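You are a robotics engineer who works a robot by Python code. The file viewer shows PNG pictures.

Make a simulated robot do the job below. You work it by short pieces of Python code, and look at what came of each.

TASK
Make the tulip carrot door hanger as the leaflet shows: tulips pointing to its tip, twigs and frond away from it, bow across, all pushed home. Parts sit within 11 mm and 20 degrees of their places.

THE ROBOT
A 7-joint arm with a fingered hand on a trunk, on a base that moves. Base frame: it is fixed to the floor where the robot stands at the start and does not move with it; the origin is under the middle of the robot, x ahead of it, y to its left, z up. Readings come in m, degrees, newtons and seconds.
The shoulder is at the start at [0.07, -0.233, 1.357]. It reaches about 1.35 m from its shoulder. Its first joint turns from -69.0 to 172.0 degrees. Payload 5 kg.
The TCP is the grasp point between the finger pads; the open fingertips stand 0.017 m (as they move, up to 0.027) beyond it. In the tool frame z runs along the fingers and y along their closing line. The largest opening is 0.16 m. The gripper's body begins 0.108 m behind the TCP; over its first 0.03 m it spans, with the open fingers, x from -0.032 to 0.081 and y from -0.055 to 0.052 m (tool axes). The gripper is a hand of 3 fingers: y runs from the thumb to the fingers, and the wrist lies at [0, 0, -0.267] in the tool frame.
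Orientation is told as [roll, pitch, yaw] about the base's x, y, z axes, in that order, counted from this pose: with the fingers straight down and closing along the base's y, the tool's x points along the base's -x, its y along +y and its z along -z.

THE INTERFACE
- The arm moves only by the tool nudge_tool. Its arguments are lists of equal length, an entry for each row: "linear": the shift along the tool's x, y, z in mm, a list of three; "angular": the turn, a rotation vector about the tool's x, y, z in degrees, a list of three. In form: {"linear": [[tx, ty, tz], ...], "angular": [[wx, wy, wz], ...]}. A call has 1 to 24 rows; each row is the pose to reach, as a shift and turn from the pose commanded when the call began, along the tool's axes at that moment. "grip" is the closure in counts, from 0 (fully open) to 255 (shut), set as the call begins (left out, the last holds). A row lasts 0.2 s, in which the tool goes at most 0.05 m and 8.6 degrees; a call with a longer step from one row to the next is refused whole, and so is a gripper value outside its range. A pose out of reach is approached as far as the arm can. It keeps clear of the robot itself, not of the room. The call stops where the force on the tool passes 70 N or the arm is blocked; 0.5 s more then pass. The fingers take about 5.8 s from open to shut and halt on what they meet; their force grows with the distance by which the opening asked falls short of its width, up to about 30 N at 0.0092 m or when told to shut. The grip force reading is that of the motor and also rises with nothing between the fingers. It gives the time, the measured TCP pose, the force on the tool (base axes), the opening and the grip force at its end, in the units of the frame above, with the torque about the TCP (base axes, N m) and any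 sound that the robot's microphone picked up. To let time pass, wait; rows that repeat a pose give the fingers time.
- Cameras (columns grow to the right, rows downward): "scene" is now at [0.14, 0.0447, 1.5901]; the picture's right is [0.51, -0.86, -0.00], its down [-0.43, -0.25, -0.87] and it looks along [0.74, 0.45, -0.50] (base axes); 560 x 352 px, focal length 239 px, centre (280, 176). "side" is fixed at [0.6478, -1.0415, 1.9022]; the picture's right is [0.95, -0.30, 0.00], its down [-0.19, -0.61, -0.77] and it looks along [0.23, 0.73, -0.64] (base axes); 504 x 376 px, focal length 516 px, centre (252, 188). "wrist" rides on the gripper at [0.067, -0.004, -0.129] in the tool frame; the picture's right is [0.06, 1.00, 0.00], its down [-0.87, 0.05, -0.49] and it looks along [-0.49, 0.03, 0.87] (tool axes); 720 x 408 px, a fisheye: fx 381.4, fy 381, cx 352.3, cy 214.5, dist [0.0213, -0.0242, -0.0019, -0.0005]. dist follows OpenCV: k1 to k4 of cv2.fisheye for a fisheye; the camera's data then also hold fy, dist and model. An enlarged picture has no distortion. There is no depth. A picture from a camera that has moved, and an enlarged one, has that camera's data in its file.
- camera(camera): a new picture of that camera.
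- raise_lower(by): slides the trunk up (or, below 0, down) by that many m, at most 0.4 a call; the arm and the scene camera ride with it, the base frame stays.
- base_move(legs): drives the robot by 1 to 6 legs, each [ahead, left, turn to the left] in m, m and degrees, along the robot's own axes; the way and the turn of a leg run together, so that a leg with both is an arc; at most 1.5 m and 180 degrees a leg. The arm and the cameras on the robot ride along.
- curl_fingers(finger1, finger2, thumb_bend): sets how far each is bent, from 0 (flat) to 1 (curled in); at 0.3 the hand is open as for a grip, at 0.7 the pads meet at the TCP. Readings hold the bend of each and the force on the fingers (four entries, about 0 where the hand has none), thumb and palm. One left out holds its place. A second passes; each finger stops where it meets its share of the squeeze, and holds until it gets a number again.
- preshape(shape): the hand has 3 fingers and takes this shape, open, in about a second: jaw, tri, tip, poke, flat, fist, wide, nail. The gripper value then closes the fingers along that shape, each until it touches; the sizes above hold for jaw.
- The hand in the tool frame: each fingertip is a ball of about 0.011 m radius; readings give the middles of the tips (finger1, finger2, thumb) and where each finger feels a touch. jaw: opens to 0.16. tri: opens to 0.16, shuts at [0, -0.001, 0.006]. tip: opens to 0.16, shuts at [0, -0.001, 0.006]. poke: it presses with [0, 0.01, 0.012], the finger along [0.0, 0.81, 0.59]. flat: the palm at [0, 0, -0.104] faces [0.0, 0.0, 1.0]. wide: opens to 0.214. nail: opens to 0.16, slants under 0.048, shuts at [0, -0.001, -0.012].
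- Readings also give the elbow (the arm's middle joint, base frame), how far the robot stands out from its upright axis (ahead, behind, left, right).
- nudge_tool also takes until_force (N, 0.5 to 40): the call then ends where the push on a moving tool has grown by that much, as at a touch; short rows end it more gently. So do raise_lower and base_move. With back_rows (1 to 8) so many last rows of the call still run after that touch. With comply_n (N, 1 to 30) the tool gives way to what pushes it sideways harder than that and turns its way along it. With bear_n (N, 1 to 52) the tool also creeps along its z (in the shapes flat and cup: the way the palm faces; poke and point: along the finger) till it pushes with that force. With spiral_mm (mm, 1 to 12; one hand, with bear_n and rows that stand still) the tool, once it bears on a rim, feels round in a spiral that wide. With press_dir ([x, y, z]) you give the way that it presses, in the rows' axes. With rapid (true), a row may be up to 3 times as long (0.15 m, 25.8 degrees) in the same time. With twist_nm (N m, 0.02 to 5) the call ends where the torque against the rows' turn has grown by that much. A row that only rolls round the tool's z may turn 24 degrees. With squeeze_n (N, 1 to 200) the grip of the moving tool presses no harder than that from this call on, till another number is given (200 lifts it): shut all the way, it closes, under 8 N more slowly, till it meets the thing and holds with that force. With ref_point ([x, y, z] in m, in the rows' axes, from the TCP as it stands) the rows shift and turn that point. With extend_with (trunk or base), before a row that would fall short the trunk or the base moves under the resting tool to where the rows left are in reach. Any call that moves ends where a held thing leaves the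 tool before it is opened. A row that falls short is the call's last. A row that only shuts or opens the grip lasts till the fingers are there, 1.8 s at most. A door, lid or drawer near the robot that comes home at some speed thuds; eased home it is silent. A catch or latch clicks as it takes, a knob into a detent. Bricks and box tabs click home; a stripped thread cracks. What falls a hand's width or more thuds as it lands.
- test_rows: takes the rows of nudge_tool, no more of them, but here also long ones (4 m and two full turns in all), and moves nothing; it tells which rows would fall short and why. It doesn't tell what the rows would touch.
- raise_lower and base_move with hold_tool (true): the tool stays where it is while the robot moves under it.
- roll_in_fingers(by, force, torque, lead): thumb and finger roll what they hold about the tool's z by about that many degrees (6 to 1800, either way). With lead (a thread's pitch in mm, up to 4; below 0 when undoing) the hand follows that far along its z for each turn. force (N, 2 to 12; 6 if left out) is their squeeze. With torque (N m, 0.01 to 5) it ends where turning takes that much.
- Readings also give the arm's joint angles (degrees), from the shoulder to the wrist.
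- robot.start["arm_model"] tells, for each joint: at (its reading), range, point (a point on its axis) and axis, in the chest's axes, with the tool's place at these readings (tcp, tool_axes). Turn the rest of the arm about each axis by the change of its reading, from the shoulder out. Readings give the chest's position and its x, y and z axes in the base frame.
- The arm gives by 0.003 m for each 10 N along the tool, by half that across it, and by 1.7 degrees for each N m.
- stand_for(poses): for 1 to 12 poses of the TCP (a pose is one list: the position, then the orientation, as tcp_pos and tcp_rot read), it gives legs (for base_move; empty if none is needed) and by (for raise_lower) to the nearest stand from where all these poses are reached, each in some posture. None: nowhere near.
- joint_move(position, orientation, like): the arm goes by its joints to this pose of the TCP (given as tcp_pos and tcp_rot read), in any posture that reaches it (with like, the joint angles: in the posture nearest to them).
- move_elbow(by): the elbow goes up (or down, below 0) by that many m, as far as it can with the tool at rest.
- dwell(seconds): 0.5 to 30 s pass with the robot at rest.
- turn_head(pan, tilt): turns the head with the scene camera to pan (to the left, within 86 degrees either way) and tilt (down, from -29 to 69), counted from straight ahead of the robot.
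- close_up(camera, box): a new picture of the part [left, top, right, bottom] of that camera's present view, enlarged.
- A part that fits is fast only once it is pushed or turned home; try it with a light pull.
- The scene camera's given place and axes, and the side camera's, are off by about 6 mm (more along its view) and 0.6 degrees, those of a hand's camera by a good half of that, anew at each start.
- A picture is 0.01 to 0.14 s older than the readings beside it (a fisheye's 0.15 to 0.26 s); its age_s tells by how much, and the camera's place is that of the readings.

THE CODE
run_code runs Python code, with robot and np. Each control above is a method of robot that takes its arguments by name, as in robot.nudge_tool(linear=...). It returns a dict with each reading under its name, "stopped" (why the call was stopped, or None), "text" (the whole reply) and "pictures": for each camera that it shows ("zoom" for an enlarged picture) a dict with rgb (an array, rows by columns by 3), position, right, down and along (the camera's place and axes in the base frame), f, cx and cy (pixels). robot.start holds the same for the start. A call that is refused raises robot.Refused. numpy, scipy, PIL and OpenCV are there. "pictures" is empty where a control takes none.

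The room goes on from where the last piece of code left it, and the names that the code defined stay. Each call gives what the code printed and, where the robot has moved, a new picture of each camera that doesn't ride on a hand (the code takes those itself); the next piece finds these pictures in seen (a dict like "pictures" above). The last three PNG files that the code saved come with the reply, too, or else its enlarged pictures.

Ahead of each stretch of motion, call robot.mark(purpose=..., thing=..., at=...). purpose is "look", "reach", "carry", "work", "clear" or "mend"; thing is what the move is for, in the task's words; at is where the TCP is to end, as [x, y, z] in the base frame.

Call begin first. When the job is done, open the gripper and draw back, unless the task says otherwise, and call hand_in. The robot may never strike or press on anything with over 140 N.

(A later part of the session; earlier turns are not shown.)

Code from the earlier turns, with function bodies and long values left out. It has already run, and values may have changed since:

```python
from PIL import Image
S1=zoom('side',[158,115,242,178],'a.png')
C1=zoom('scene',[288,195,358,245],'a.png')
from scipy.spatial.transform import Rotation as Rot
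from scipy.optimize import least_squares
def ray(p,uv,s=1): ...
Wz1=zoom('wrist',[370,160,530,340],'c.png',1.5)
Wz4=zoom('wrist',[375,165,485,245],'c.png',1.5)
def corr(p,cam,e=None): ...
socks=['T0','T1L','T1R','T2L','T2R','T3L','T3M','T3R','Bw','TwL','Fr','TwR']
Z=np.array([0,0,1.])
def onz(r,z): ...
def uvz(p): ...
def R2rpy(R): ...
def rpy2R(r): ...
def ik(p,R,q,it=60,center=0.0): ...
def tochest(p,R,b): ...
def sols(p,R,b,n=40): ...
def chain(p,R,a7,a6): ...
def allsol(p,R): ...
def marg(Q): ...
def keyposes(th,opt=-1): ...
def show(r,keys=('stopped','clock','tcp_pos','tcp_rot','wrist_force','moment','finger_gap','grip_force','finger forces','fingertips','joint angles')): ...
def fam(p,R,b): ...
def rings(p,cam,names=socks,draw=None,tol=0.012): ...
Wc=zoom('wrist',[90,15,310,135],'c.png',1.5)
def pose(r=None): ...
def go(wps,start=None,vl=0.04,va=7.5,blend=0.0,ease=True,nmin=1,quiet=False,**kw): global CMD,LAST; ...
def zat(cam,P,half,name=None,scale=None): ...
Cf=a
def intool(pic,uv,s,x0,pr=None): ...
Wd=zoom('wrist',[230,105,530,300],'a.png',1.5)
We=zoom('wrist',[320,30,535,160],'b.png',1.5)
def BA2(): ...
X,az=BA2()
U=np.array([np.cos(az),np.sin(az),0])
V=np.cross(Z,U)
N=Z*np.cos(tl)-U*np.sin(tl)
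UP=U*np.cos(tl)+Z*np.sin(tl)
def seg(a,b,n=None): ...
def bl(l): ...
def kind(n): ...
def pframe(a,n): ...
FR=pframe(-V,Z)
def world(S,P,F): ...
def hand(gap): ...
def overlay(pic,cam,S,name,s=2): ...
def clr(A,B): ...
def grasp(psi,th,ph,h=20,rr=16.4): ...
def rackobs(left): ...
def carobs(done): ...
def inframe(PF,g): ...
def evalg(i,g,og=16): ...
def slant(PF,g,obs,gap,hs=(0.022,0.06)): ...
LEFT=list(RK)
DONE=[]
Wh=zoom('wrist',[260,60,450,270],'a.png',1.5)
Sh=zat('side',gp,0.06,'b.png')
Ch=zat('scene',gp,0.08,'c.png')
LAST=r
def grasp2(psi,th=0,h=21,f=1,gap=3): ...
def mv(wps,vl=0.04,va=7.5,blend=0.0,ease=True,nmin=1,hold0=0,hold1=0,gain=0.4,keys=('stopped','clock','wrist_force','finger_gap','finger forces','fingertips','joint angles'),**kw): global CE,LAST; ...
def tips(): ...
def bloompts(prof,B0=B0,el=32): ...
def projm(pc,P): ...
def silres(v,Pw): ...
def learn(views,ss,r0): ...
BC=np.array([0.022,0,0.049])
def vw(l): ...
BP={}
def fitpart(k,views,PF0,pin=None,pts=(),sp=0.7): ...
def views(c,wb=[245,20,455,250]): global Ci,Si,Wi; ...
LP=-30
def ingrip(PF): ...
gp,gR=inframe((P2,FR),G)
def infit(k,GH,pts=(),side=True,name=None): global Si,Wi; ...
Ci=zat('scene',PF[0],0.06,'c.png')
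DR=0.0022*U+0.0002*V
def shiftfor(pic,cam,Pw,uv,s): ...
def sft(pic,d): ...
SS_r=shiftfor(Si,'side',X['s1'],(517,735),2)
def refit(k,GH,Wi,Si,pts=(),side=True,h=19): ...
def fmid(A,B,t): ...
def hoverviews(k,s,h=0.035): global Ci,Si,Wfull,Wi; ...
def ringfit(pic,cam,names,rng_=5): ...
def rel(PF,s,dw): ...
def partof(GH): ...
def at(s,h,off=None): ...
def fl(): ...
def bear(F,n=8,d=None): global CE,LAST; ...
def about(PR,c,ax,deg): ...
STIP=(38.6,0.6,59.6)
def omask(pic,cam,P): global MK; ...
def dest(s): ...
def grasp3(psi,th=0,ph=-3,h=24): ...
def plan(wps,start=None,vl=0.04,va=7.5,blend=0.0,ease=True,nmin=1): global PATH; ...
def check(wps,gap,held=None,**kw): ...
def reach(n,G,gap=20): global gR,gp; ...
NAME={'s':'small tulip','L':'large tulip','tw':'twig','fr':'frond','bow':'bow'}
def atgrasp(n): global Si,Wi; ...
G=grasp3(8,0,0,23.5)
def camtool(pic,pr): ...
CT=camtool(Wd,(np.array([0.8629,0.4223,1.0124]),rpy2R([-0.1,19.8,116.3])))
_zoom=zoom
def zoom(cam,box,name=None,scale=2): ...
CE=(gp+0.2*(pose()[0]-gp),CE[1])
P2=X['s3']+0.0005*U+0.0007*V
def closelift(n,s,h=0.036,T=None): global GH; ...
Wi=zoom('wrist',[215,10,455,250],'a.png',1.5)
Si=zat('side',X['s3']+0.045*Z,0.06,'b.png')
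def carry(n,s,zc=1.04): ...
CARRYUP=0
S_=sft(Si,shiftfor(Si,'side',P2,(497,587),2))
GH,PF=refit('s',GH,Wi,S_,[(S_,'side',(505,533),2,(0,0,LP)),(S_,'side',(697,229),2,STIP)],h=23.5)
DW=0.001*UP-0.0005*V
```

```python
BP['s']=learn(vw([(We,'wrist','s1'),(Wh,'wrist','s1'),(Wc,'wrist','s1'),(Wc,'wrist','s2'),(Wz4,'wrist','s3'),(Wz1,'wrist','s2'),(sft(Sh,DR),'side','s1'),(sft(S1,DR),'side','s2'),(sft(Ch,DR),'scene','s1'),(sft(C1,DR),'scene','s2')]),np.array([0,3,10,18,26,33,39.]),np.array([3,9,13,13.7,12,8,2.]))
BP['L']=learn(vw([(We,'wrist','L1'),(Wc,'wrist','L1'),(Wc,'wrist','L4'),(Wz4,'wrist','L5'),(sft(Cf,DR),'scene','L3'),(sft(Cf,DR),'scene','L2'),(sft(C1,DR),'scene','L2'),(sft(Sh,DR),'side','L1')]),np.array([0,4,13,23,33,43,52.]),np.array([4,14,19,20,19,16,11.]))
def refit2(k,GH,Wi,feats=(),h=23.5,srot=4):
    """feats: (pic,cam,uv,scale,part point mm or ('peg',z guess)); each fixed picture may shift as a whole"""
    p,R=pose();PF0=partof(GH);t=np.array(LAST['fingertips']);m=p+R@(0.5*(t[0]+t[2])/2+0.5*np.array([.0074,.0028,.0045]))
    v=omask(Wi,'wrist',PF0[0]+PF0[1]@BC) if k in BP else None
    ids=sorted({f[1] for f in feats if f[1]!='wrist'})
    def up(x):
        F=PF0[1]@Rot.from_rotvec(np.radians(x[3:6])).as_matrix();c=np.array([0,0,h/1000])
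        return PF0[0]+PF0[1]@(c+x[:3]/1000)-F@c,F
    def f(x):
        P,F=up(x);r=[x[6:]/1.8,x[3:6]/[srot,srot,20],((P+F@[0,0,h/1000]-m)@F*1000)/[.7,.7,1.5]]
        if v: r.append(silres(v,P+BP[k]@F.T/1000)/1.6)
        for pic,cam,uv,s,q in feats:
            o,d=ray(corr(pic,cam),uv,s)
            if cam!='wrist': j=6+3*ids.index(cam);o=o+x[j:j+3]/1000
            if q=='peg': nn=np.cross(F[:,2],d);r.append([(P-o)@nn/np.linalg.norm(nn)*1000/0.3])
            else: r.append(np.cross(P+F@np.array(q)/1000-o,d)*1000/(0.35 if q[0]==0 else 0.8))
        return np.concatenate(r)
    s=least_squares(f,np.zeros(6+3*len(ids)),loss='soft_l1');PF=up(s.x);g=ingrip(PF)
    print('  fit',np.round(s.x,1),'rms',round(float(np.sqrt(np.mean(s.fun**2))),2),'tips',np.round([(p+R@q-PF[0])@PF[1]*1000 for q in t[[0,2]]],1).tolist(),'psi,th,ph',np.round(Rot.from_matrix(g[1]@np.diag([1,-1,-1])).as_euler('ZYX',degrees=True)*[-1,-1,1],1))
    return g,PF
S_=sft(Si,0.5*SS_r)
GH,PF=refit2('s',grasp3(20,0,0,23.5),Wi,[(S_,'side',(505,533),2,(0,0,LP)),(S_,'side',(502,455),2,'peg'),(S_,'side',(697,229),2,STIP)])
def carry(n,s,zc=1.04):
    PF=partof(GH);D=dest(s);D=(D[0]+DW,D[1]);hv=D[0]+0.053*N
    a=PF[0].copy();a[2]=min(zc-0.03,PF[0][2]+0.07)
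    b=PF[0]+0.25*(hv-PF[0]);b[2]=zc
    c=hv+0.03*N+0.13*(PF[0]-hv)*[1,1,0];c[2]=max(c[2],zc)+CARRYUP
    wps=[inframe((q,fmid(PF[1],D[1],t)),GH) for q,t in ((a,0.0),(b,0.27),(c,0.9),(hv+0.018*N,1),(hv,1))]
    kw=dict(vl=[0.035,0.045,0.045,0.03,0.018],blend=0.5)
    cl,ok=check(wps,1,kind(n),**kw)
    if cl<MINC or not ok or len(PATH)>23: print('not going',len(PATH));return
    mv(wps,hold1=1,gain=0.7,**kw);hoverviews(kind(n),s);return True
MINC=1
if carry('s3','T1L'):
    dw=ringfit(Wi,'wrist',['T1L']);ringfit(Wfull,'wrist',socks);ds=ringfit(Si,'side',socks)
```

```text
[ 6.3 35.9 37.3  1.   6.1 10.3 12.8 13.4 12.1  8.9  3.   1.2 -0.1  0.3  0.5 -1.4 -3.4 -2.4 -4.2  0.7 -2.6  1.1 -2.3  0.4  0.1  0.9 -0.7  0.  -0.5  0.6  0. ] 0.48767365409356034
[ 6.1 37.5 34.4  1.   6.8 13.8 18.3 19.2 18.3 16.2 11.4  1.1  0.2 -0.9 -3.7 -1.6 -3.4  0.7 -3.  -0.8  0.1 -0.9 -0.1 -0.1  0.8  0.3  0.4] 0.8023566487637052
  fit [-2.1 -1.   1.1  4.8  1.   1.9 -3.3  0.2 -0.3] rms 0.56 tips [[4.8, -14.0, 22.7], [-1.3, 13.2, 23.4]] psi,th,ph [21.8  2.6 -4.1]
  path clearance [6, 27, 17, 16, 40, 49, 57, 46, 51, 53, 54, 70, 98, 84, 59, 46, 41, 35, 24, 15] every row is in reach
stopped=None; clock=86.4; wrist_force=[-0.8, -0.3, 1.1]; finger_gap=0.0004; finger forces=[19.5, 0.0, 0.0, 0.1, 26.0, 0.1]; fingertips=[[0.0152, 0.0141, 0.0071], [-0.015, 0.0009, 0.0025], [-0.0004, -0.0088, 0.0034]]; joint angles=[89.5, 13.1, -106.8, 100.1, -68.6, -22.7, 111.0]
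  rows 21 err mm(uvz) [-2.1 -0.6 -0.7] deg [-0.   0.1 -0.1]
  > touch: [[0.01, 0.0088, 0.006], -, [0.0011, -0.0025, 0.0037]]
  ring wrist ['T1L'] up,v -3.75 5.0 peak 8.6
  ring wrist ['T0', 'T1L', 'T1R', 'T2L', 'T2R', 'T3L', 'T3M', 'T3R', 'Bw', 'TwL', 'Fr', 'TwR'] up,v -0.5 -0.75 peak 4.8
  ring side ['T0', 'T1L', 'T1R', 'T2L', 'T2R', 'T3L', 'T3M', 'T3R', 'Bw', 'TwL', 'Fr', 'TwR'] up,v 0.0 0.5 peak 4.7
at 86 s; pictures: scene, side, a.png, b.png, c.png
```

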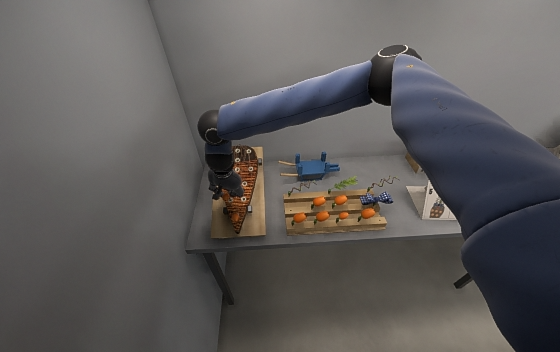

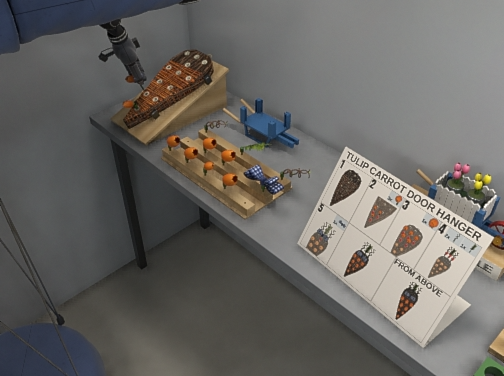

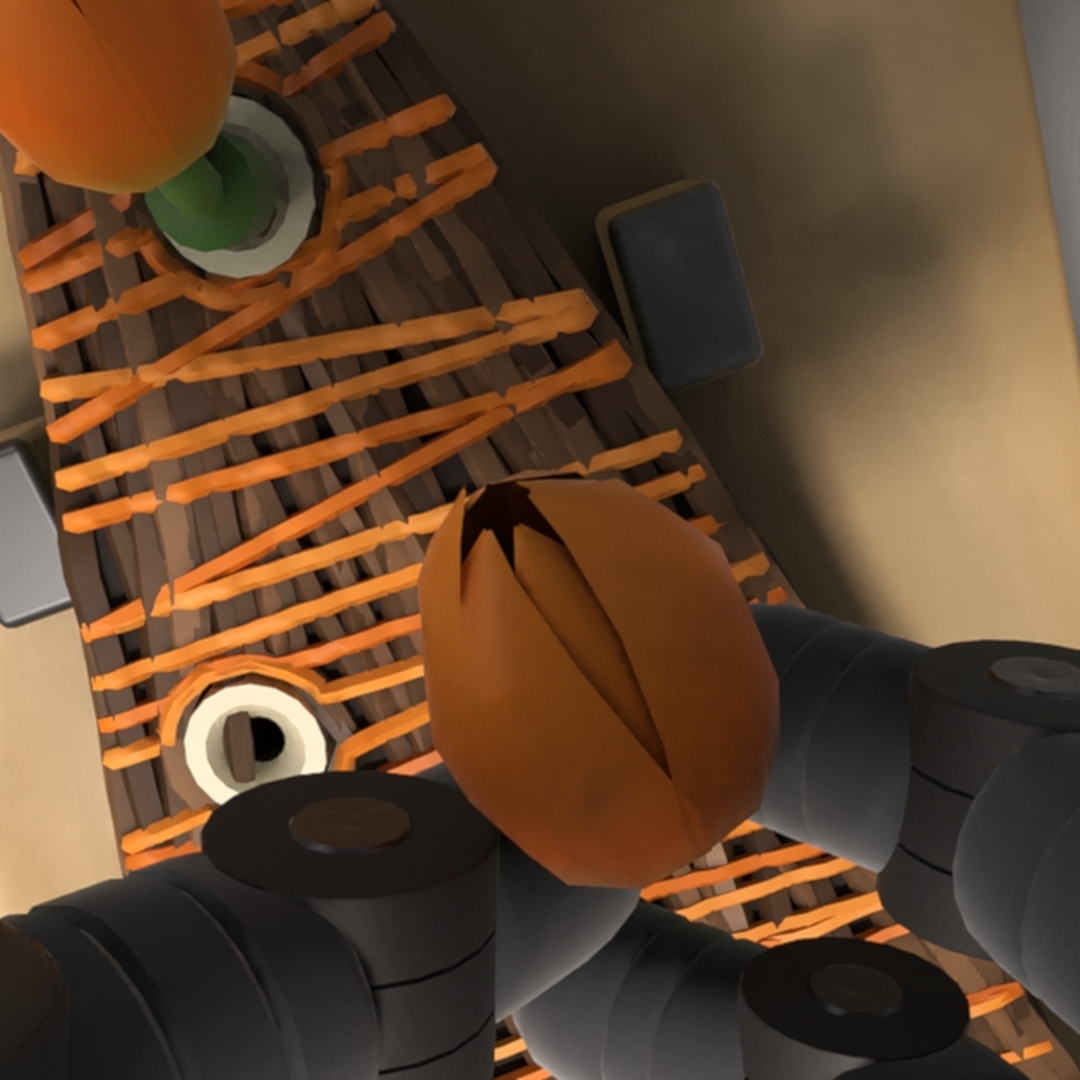

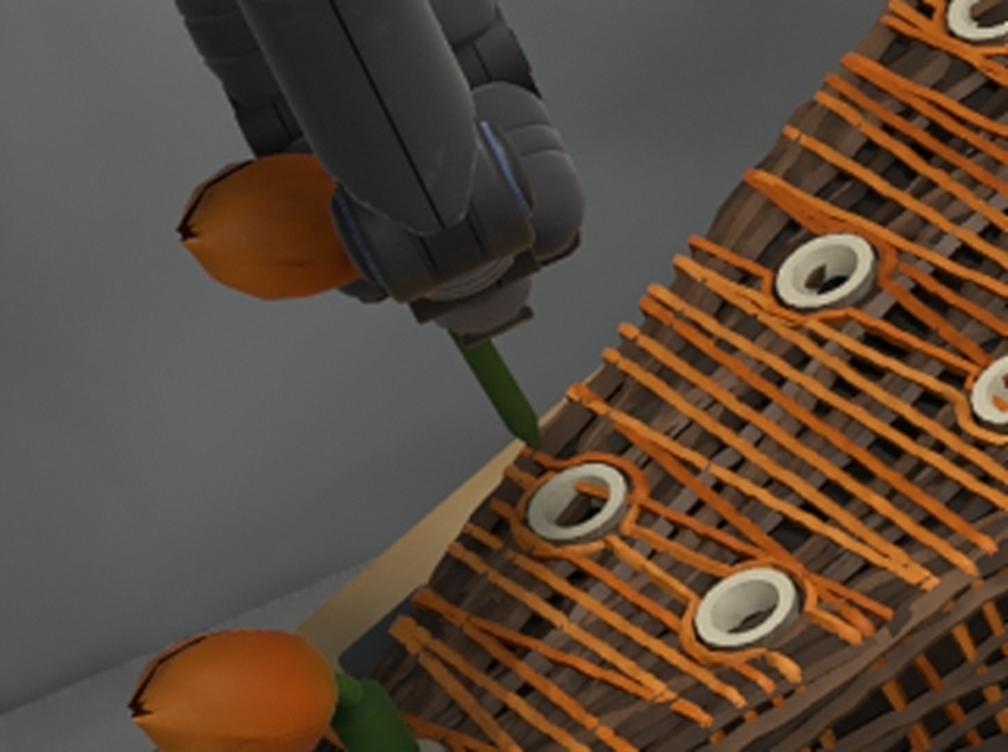

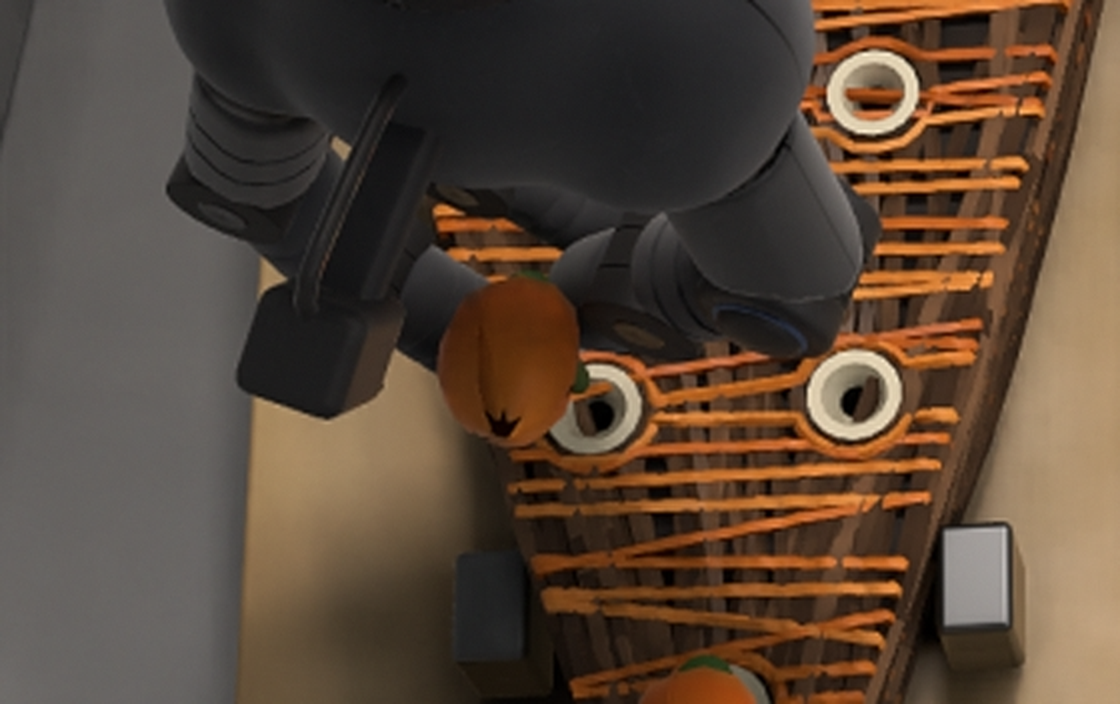

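```python
def hoverfit(k,s,sf,cf,wf=(),h=23.5):
    global GH,DW
    dw=ringfit(Wfull,'wrist',socks);ds=0.0005*V;dc=ringfit(Ci,'scene',socks) if cf else 0
    S_=sft(Si,dw-ds);C_=sft(Ci,dw-dc)
    GH,PF=refit2(k,GH,Wi,[(S_,'side',uv,2,q) for uv,q in sf]+[(C_,'scene',uv,2,q) for uv,q in cf]+[(Wi,'wrist',uv,1.5,q) for uv,q in wf],h=h)
    DW=dw;rel(PF,s,DW)
    for nm,pic,fs in (('side',S_,sf),('scene',C_,cf)):
        for uv,q in fs:
            if q!='peg':
                o,d=ray(corr(pic,nm),uv,2);e=PF[0]+PF[1]@np.array(q)/1000-o;e=-(e-d*(e@d))*1000;print('   seen minus fit',nm,q,np.round([e@UP,e@V,e@N],1))
    return PF
TP=(0,0,LP)
PF=hoverfit('s','T1L',[((536,447),TP),((478,352),'peg'),((186,234),STIP)],[((574,377),(0,0,LP+6)),((503,424),STIP)])
```

```text
ring wrist ['T0', 'T1L', 'T1R', 'T2L', 'T2R', 'T3L', 'T3M', 'T3R', 'Bw', 'TwL', 'Fr', 'TwR'] up,v -0.5 -0.75 peak 4.8
  ring scene ['T0', 'T1L', 'T1R', 'T2L', 'T2R', 'T3L', 'T3M', 'T3R', 'Bw', 'TwL', 'Fr', 'TwR'] up,v 0.0 0.75 peak 5.4
  fit [-0.2 -0.1 -0.7 -0.6  0.1  2.3 -0.1  0.  -0.1  1.2 -0.3 -0.2] rms 0.52 tips [[4.7, -13.3, 21.7], [-0.2, 14.1, 23.3]] psi,th,ph [24.1  2.5 -3.6]
  point off socket (up,v,n) [-0.6  0.3 14.4] rot [-0.6 -0.   2.3]
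   seen minus fit side (0, 0, -30) [-0.6  0.7  0.6]
   seen minus fit side (38.6, 0.6, 59.6) [-0.5  0.4  0.3]
   seen minus fit scene (0, 0, -24) [ 0.2 -0.1  0. ]
   seen minus fit scene (38.6, 0.6, 59.6) [-0. -0. -0.]
at 86 s; pictures: none, as the robot has not moved
```

```python
def insert(n,s,F=20):
    global DW
    robot.mark(purpose='work',thing=NAME[kind(n)],at=at(s,0)[0].tolist())
    r=mv([at(s,0.046),at(s,0.008)],vl=0.005,until_force=8,gain=0.2);fl();rel(partof(GH),s,DW)
    if r['stopped']: return
    return push(s,F)
def push(s,F=20):
    global DW
    f=np.array(LAST['wrist_force']);f=f-N*(f@N)
    if np.linalg.norm(f)>1.6: DW=DW+f*0.0003
    r=mv([at(s,0.006),at(s,-0.011)],vl=0.0025,until_force=F);fl();rel(partof(GH),s,DW)
    return 'snap' in r['text'] and 'pop' not in r['text']
print(insert('s3','T1L'))
hoverviews('s','T1L',0.02)
```

```text
stopped=None; clock=88.8; wrist_force=[-0.8, 1.1, 0.3]; finger_gap=0.0003; finger forces=[20.4, 0.0, 0.0, 0.0, 25.5, 0.0]; fingertips=[[0.0156, 0.0142, 0.0059], [-0.015, 0.0009, 0.0025], [0.0, -0.0086, 0.0042]]; joint angles=[86.5, 12.7, -107.8, 96.3, -66.3, -24.8, 109.4]
  rows 10 err mm(uvz) [ 2.2 -1.9  1.3] deg [-0.3 -0.2 -0.3]
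  > touch: [[0.0105, 0.0088, 0.0067], -, [0.0009, -0.0021, 0.0038]]
  force up,v,n [-0.1  1.3  0.4] mean [-0.1  1.3  0.4] moment [0.04, 0.01, 0.01]
  point off socket (up,v,n) [  2.8  -1.8 -29.5] rot [-0.2  0.3  0.3]
stopped=stopped in row 9: the force on the tool changed by as much as was asked; the commanded pose now lies on the row's line, as far along as the tool got; clock=91.2; wrist_force=[2.2, 0.0, 6.8]; finger_gap=0.0003; finger forces=[19.1, 0.0, 0.2, 0.0, 29.0, 0.1]; fingertips=[[0.015, 0.0153, 0.0073], [-0.0144, 0.001, 0.0024], [0.0, -0.0076, 0.0026]]; joint angles=[86.1, 12.7, -108.3, 95.4, -65.0, -24.9, 108.6]
  rows 9 err mm(uvz) [-0.6 -1.2 11.5] deg [-0.6  0.  -0.1]
  > touch: [[0.01, 0.0085, 0.0066], -, [0.0008, -0.0005, 0.0028]]
  > heard: snap
  > stopped in row 9: the force on the tool changed by as much as was asked; the commanded pose now lies on the row's line, as far along as the tool got
  force up,v,n [ 4.2 -1.   5.7] mean [ 4.2 -1.   5.7] moment [0.05, 0.06, 0.0]
  point off socket (up,v,n) [  3.6  -0.6 -38. ] rot [-0.6  0.2  0. ]
True
at 91 s; pictures: scene, side, a.png, b.png, c.png
```

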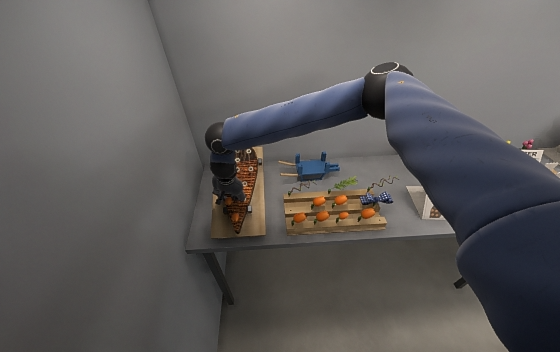

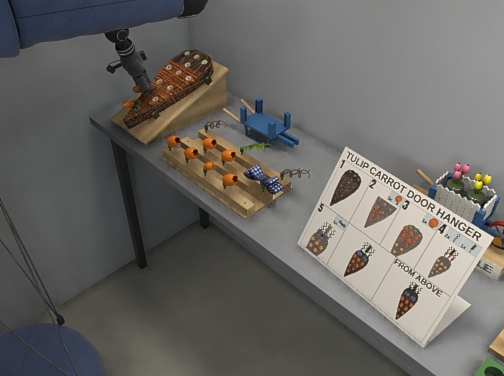

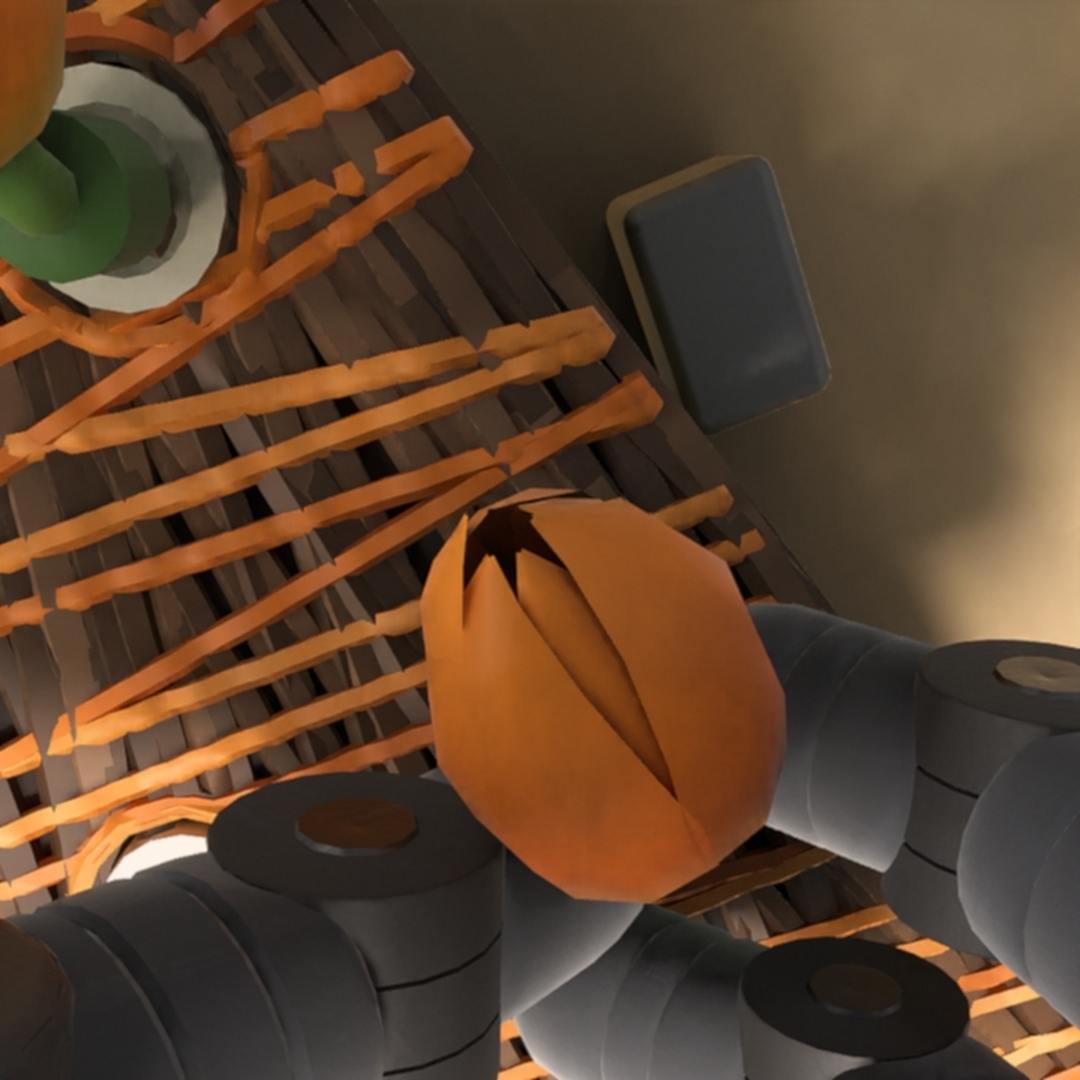

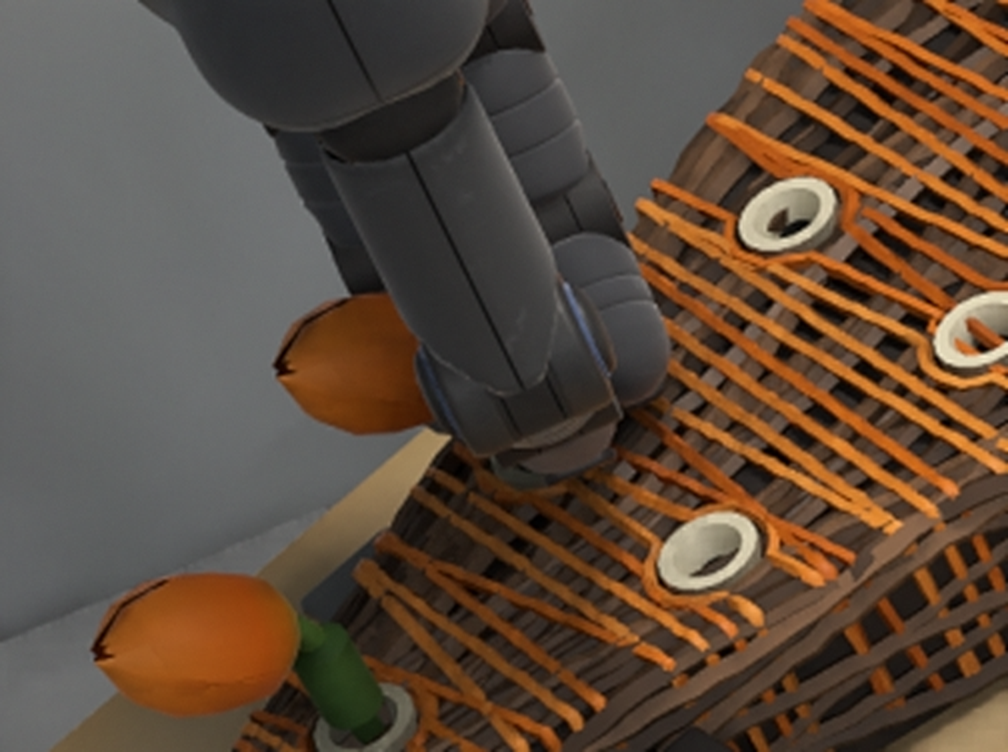

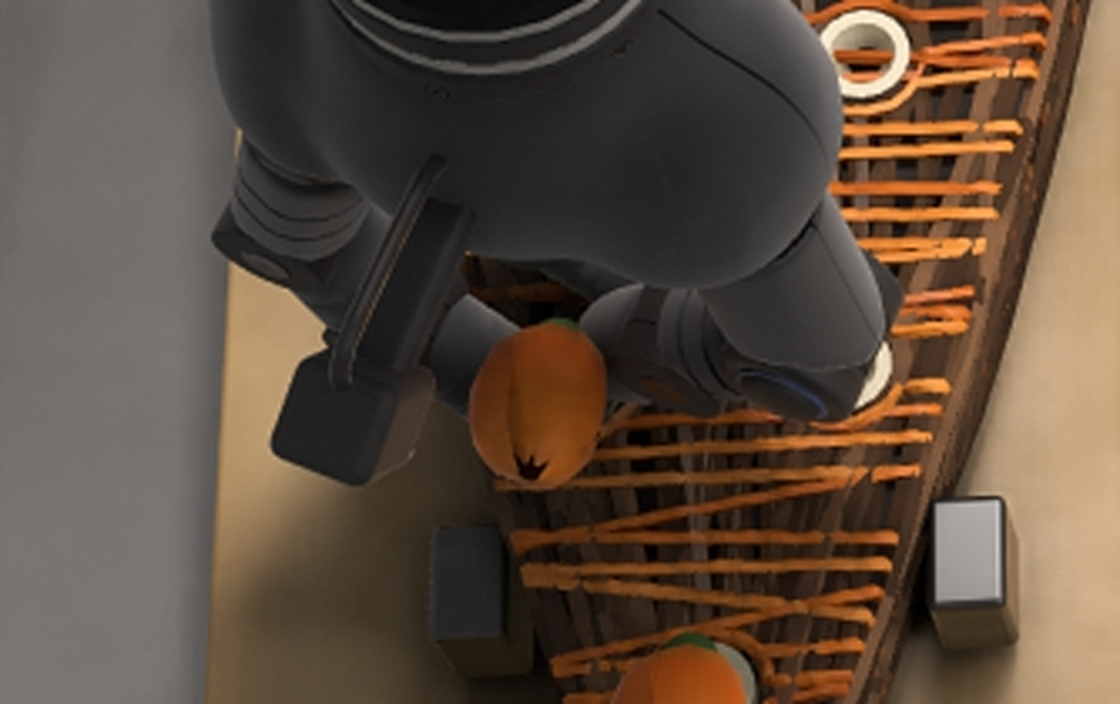

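```python
def release(n,s,gap=20):
    global CE
    DONE.append((n,s));D=dest(s);PFd=(D[0]+DW,D[1])
    o=slant(PFd,GH,carobs(DONE)+np.append(DW*1000,0),gap)
    p,R=CE;CE=(p-0.003*N,R)
    robot.mark(purpose='clear',thing=NAME[kind(n)],at=(p+o[1]).tolist())
    a=zat('side',X[s]+0.03*N,0.07)
    r=mv([(p+0.001*N,R),(p+o[0],R),(p+o[1],R)],hold0=2,vl=[0.008,0.016,0.03],blend=0.3,grip=int(255*(1-gap/160)))
    b=zat('side',X[s]+0.03*N,0.07)
    Image.fromarray(np.hstack([a['rgb'],b['rgb']]).astype(np.uint8)).resize((1512,564),Image.LANCZOS).save('c.png')
    return 'pop' not in r['text']
if release('s3','T1L'):
    G=grasp3(7,6,1,24)
    if reach('s2',G): P2=atgrasp('s2');overlay(Wi,'wrist',tips()+[world(np.array([[0,0,23.5,6]]),P2,FR)],'a.png',1.5);print('to go',uvz(inframe((P2,FR),G)[0]-pose()[0])*1000)
```

```text
slant [[-31.0, -13.0, 22.0], [-31.0, -13.0, 60.0]] clear [2.6, 4.7, 19.4]
stopped=None; clock=94.9; wrist_force=[-0.9, 0.4, -0.1]; finger_gap=0.0201; finger forces=[0.1, 0.1, 0.0, 0.1, 0.1, 0.0]; fingertips=[[0.0146, 0.0212, 0.0055], [-0.0152, 0.0201, 0.0066], [-0.0001, -0.0231, 0.005]]; joint angles=[90.1, 11.8, -105.5, 96.2, -69.6, -21.1, 111.1]
  rows 8 err mm(uvz) [-0.8  0.6 -0.3] deg [ 0.4 -0.2  0.1]
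  slant [[-9.0, -13.0, 22.0], [-9.0, -13.0, 60.0]] clear [3.4, 5.0, 8.1]
  path clearance [39, 34, 41, 57, 79, 90, 99, 111, 91, 72, 59, 55, 52, 49, 29, 13, 8, 7, 6, 6, 3] every row is in reach
stopped=None; clock=100.3; wrist_force=[0.1, 0.6, 0.1]; finger_gap=0.0201; finger forces=[0.0, 0.0, 0.1, 0.1, 0.0, 0.0]; fingertips=[[0.0146, 0.0212, 0.0055], [-0.0152, 0.0201, 0.0066], [-0.0001, -0.0231, 0.005]]; joint angles=[91.4, 41.9, -123.6, 107.1, -64.4, -11.0, -14.7]
  rows 21 err mm(uvz) [-3.2  1.2  2.2] deg [-0.1  0.6  0.2]
  part offset u,v [-0.2  1. ] rms 0.47794477262328433
to go [ 2.9557 -0.1798 -2.2018]
at 100 s; pictures: scene, side, c.png, b.png, a.png
```

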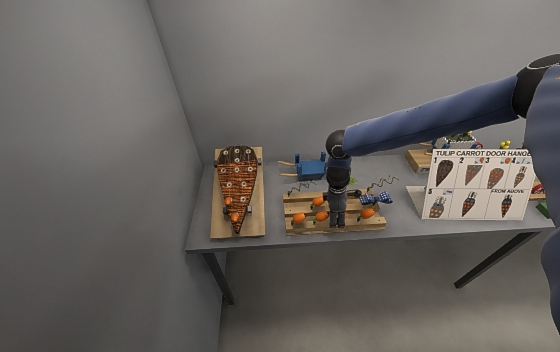

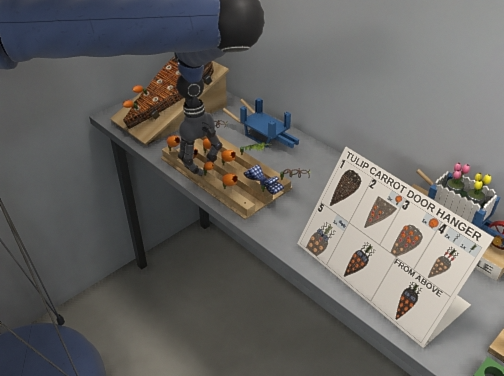

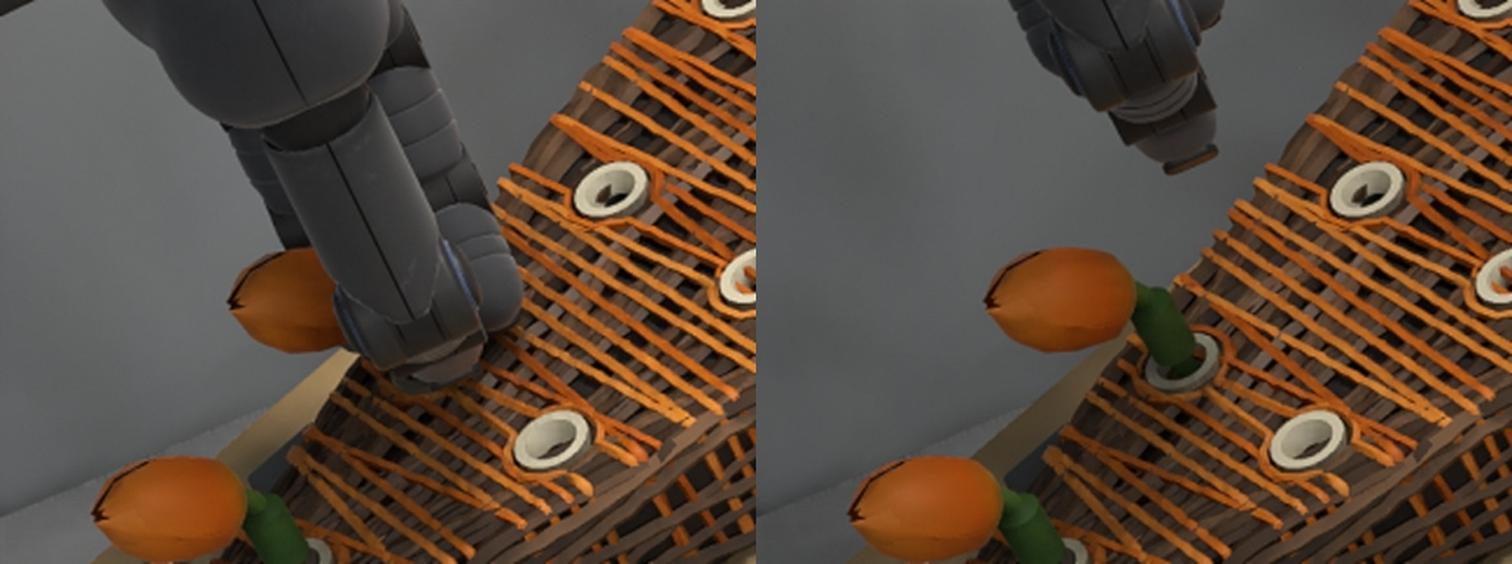

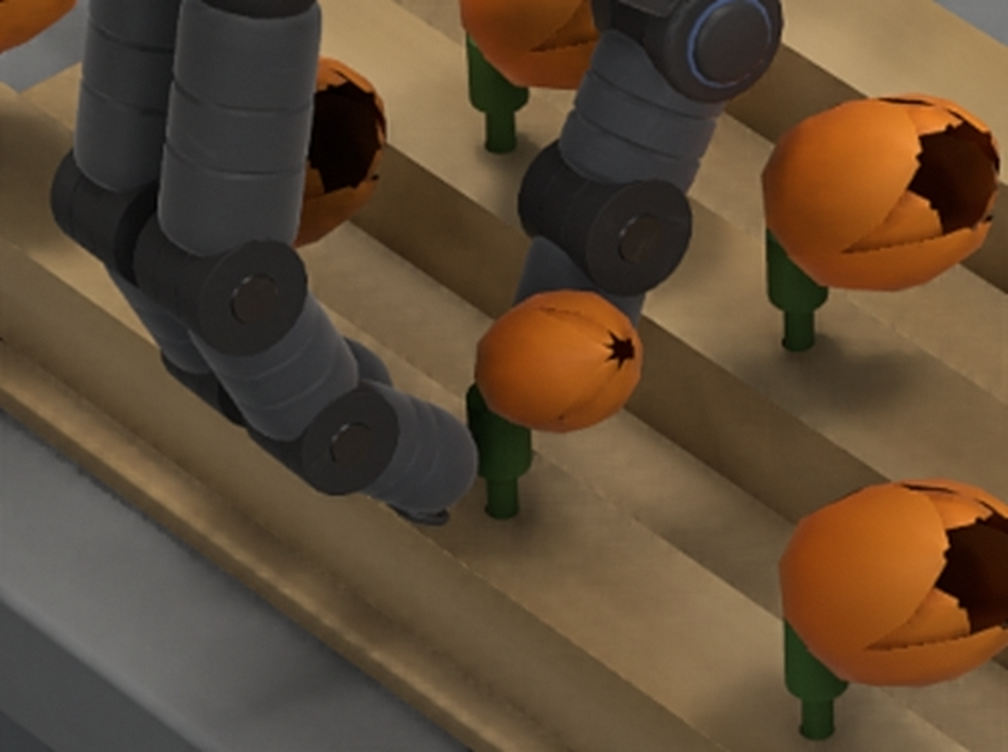

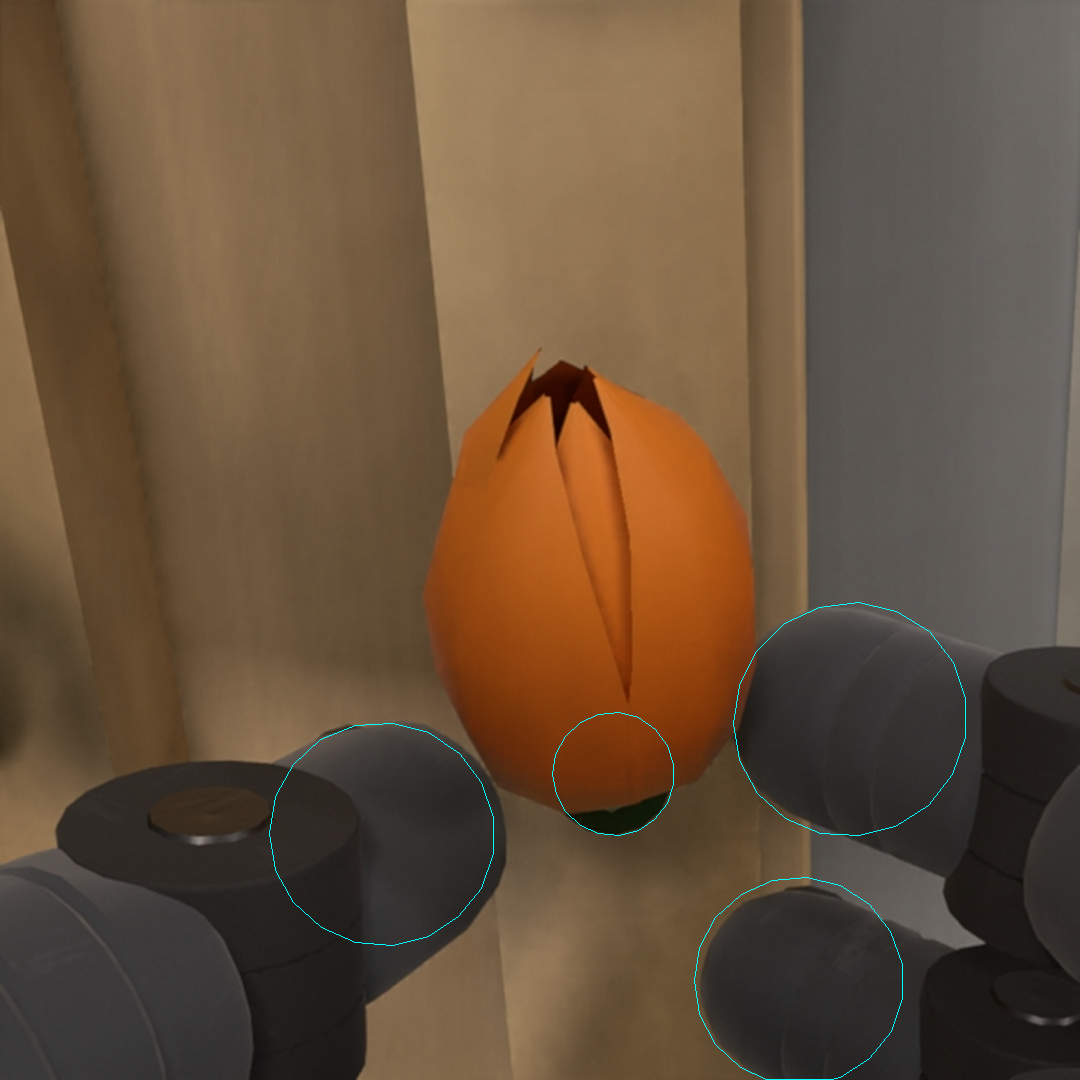

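```python
def take(n,s,psi2,g0):
    global CE,GH,Wi,Si
    CE=(0.2*CE[0]+0.8*pose()[0],CE[1])
    ok=closelift(n,s,T=inframe((P2,FR),G));k=kind(n)
    Wi=zoom('wrist',[215,10,455,250] if k=='s' else [175,0,455,280],'a.png',1.5);Si=zat('side',X[n]+0.045*Z,0.06,'b.png')
    GH,PF=refit2(k,g0,Wi,h=HG,srot=2)
    return ok
HG=24
ok=take('s2','T1R',22,grasp3(22,7,-2,24))
if ok:
    LEFT.remove('s2')
    _mv=mv
    def carry(n,s,zc=1.04):
        PF=partof(GH);D=dest(s);D=(D[0]+DW,D[1]);hv=D[0]+0.053*N
        a=PF[0].copy();a[2]=min(zc-0.03,PF[0][2]+0.07)
        b=PF[0]+0.25*(hv-PF[0]);b[2]=zc
        c=hv+0.03*N+0.13*(PF[0]-hv)*[1,1,0];c[2]=max(c[2],zc)+CARRYUP
        wps=[inframe((q,fmid(PF[1],D[1],t)),GH) for q,t in ((a,0.0),(b,0.27),(c,0.9),(hv+0.018*N,1),(hv,1))]
        kw=dict(vl=[0.035,0.045,0.045,0.03,0.018],blend=0.5)
        cl,ok=check(wps,1,kind(n),**kw)
        if cl<MINC or not ok or len(PATH)>23: print('not going',len(PATH));return
        mv(wps,hold1=1,gain=0.4,**kw);hoverviews(kind(n),s);return True
    DW=0.001*UP-0.0005*V
    carry('s2','T1R')
```

```text
stopped=None; clock=101.8; wrist_force=[-0.7, -0.9, 0.1]; finger_gap=0.0018; finger forces=[19.0, 0.1, 0.1, 0.1, 24.0, 0.0]; fingertips=[[0.0149, 0.0149, 0.0063], [-0.0149, 0.0013, 0.0018], [-0.0005, -0.0089, 0.0035]]; joint angles=[91.2, 42.0, -123.5, 106.5, -63.9, -10.7, -15.5]
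  rows 5 err mm(uvz) [-0.  -0.3  0.1] deg [-0.2 -0.  -0. ]
  > mean force: [-0.21, -0.16, 0.18]
  > touch: [[0.0109, 0.0094, 0.0063], -, [0.0018, -0.0026, 0.0027]]
  give way [0. 0. 0.]
stopped=None; clock=104.1; wrist_force=[-0.8, 0.1, -1.1]; finger_gap=0.0017; finger forces=[18.9, 0.0, 0.1, 0.0, 24.8, 0.0]; fingertips=[[0.0149, 0.0149, 0.0063], [-0.0149, 0.0013, 0.0018], [-0.0005, -0.0089, 0.0035]]; joint angles=[94.3, 43.0, -123.1, 109.0, -66.0, -9.1, -14.2]
  rows 9 err mm(uvz) [-2.7 -1.2  0.6] deg [-0.2 -0.1 -0. ]
  > touch: [[0.0102, 0.0093, 0.0053], -, [0.002, -0.0022, 0.0038]]
  fit [-0.2 -0.8 -0.5  0.3 -0.  -3.5] rms 0.22 tips [[3.4, -13.7, 24.3], [-3.8, 13.9, 24.2]] psi,th,ph [18.4  7.1 -2.3]
  path clearance [6, 28, 27, 19, 26, 41, 51, 45, 48, 57, 71, 89, 103, 83, 65, 50, 36, 23, 15] every row is in reach
stopped=None; clock=108.3; wrist_force=[-1.0, 0.1, -0.4]; finger_gap=0.0013; finger forces=[19.4, 0.0, 0.0, 0.0, 25.0, 0.0]; fingertips=[[0.015, 0.0135, 0.0064], [-0.0149, 0.0013, 0.0018], [-0.0003, -0.0093, 0.0034]]; joint angles=[89.0, 18.4, -105.1, 100.7, -69.8, -17.5, 103.3]
  rows 20 err mm(uvz) [-0.2 -0.1 -0.9] deg [ 0.2  0.2 -0.1]
  > touch: [[0.0111, 0.0081, 0.0046], -, [0.0015, -0.002, 0.0045]]
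at 108 s; pictures: scene, side, a.png, b.png, c.png
```

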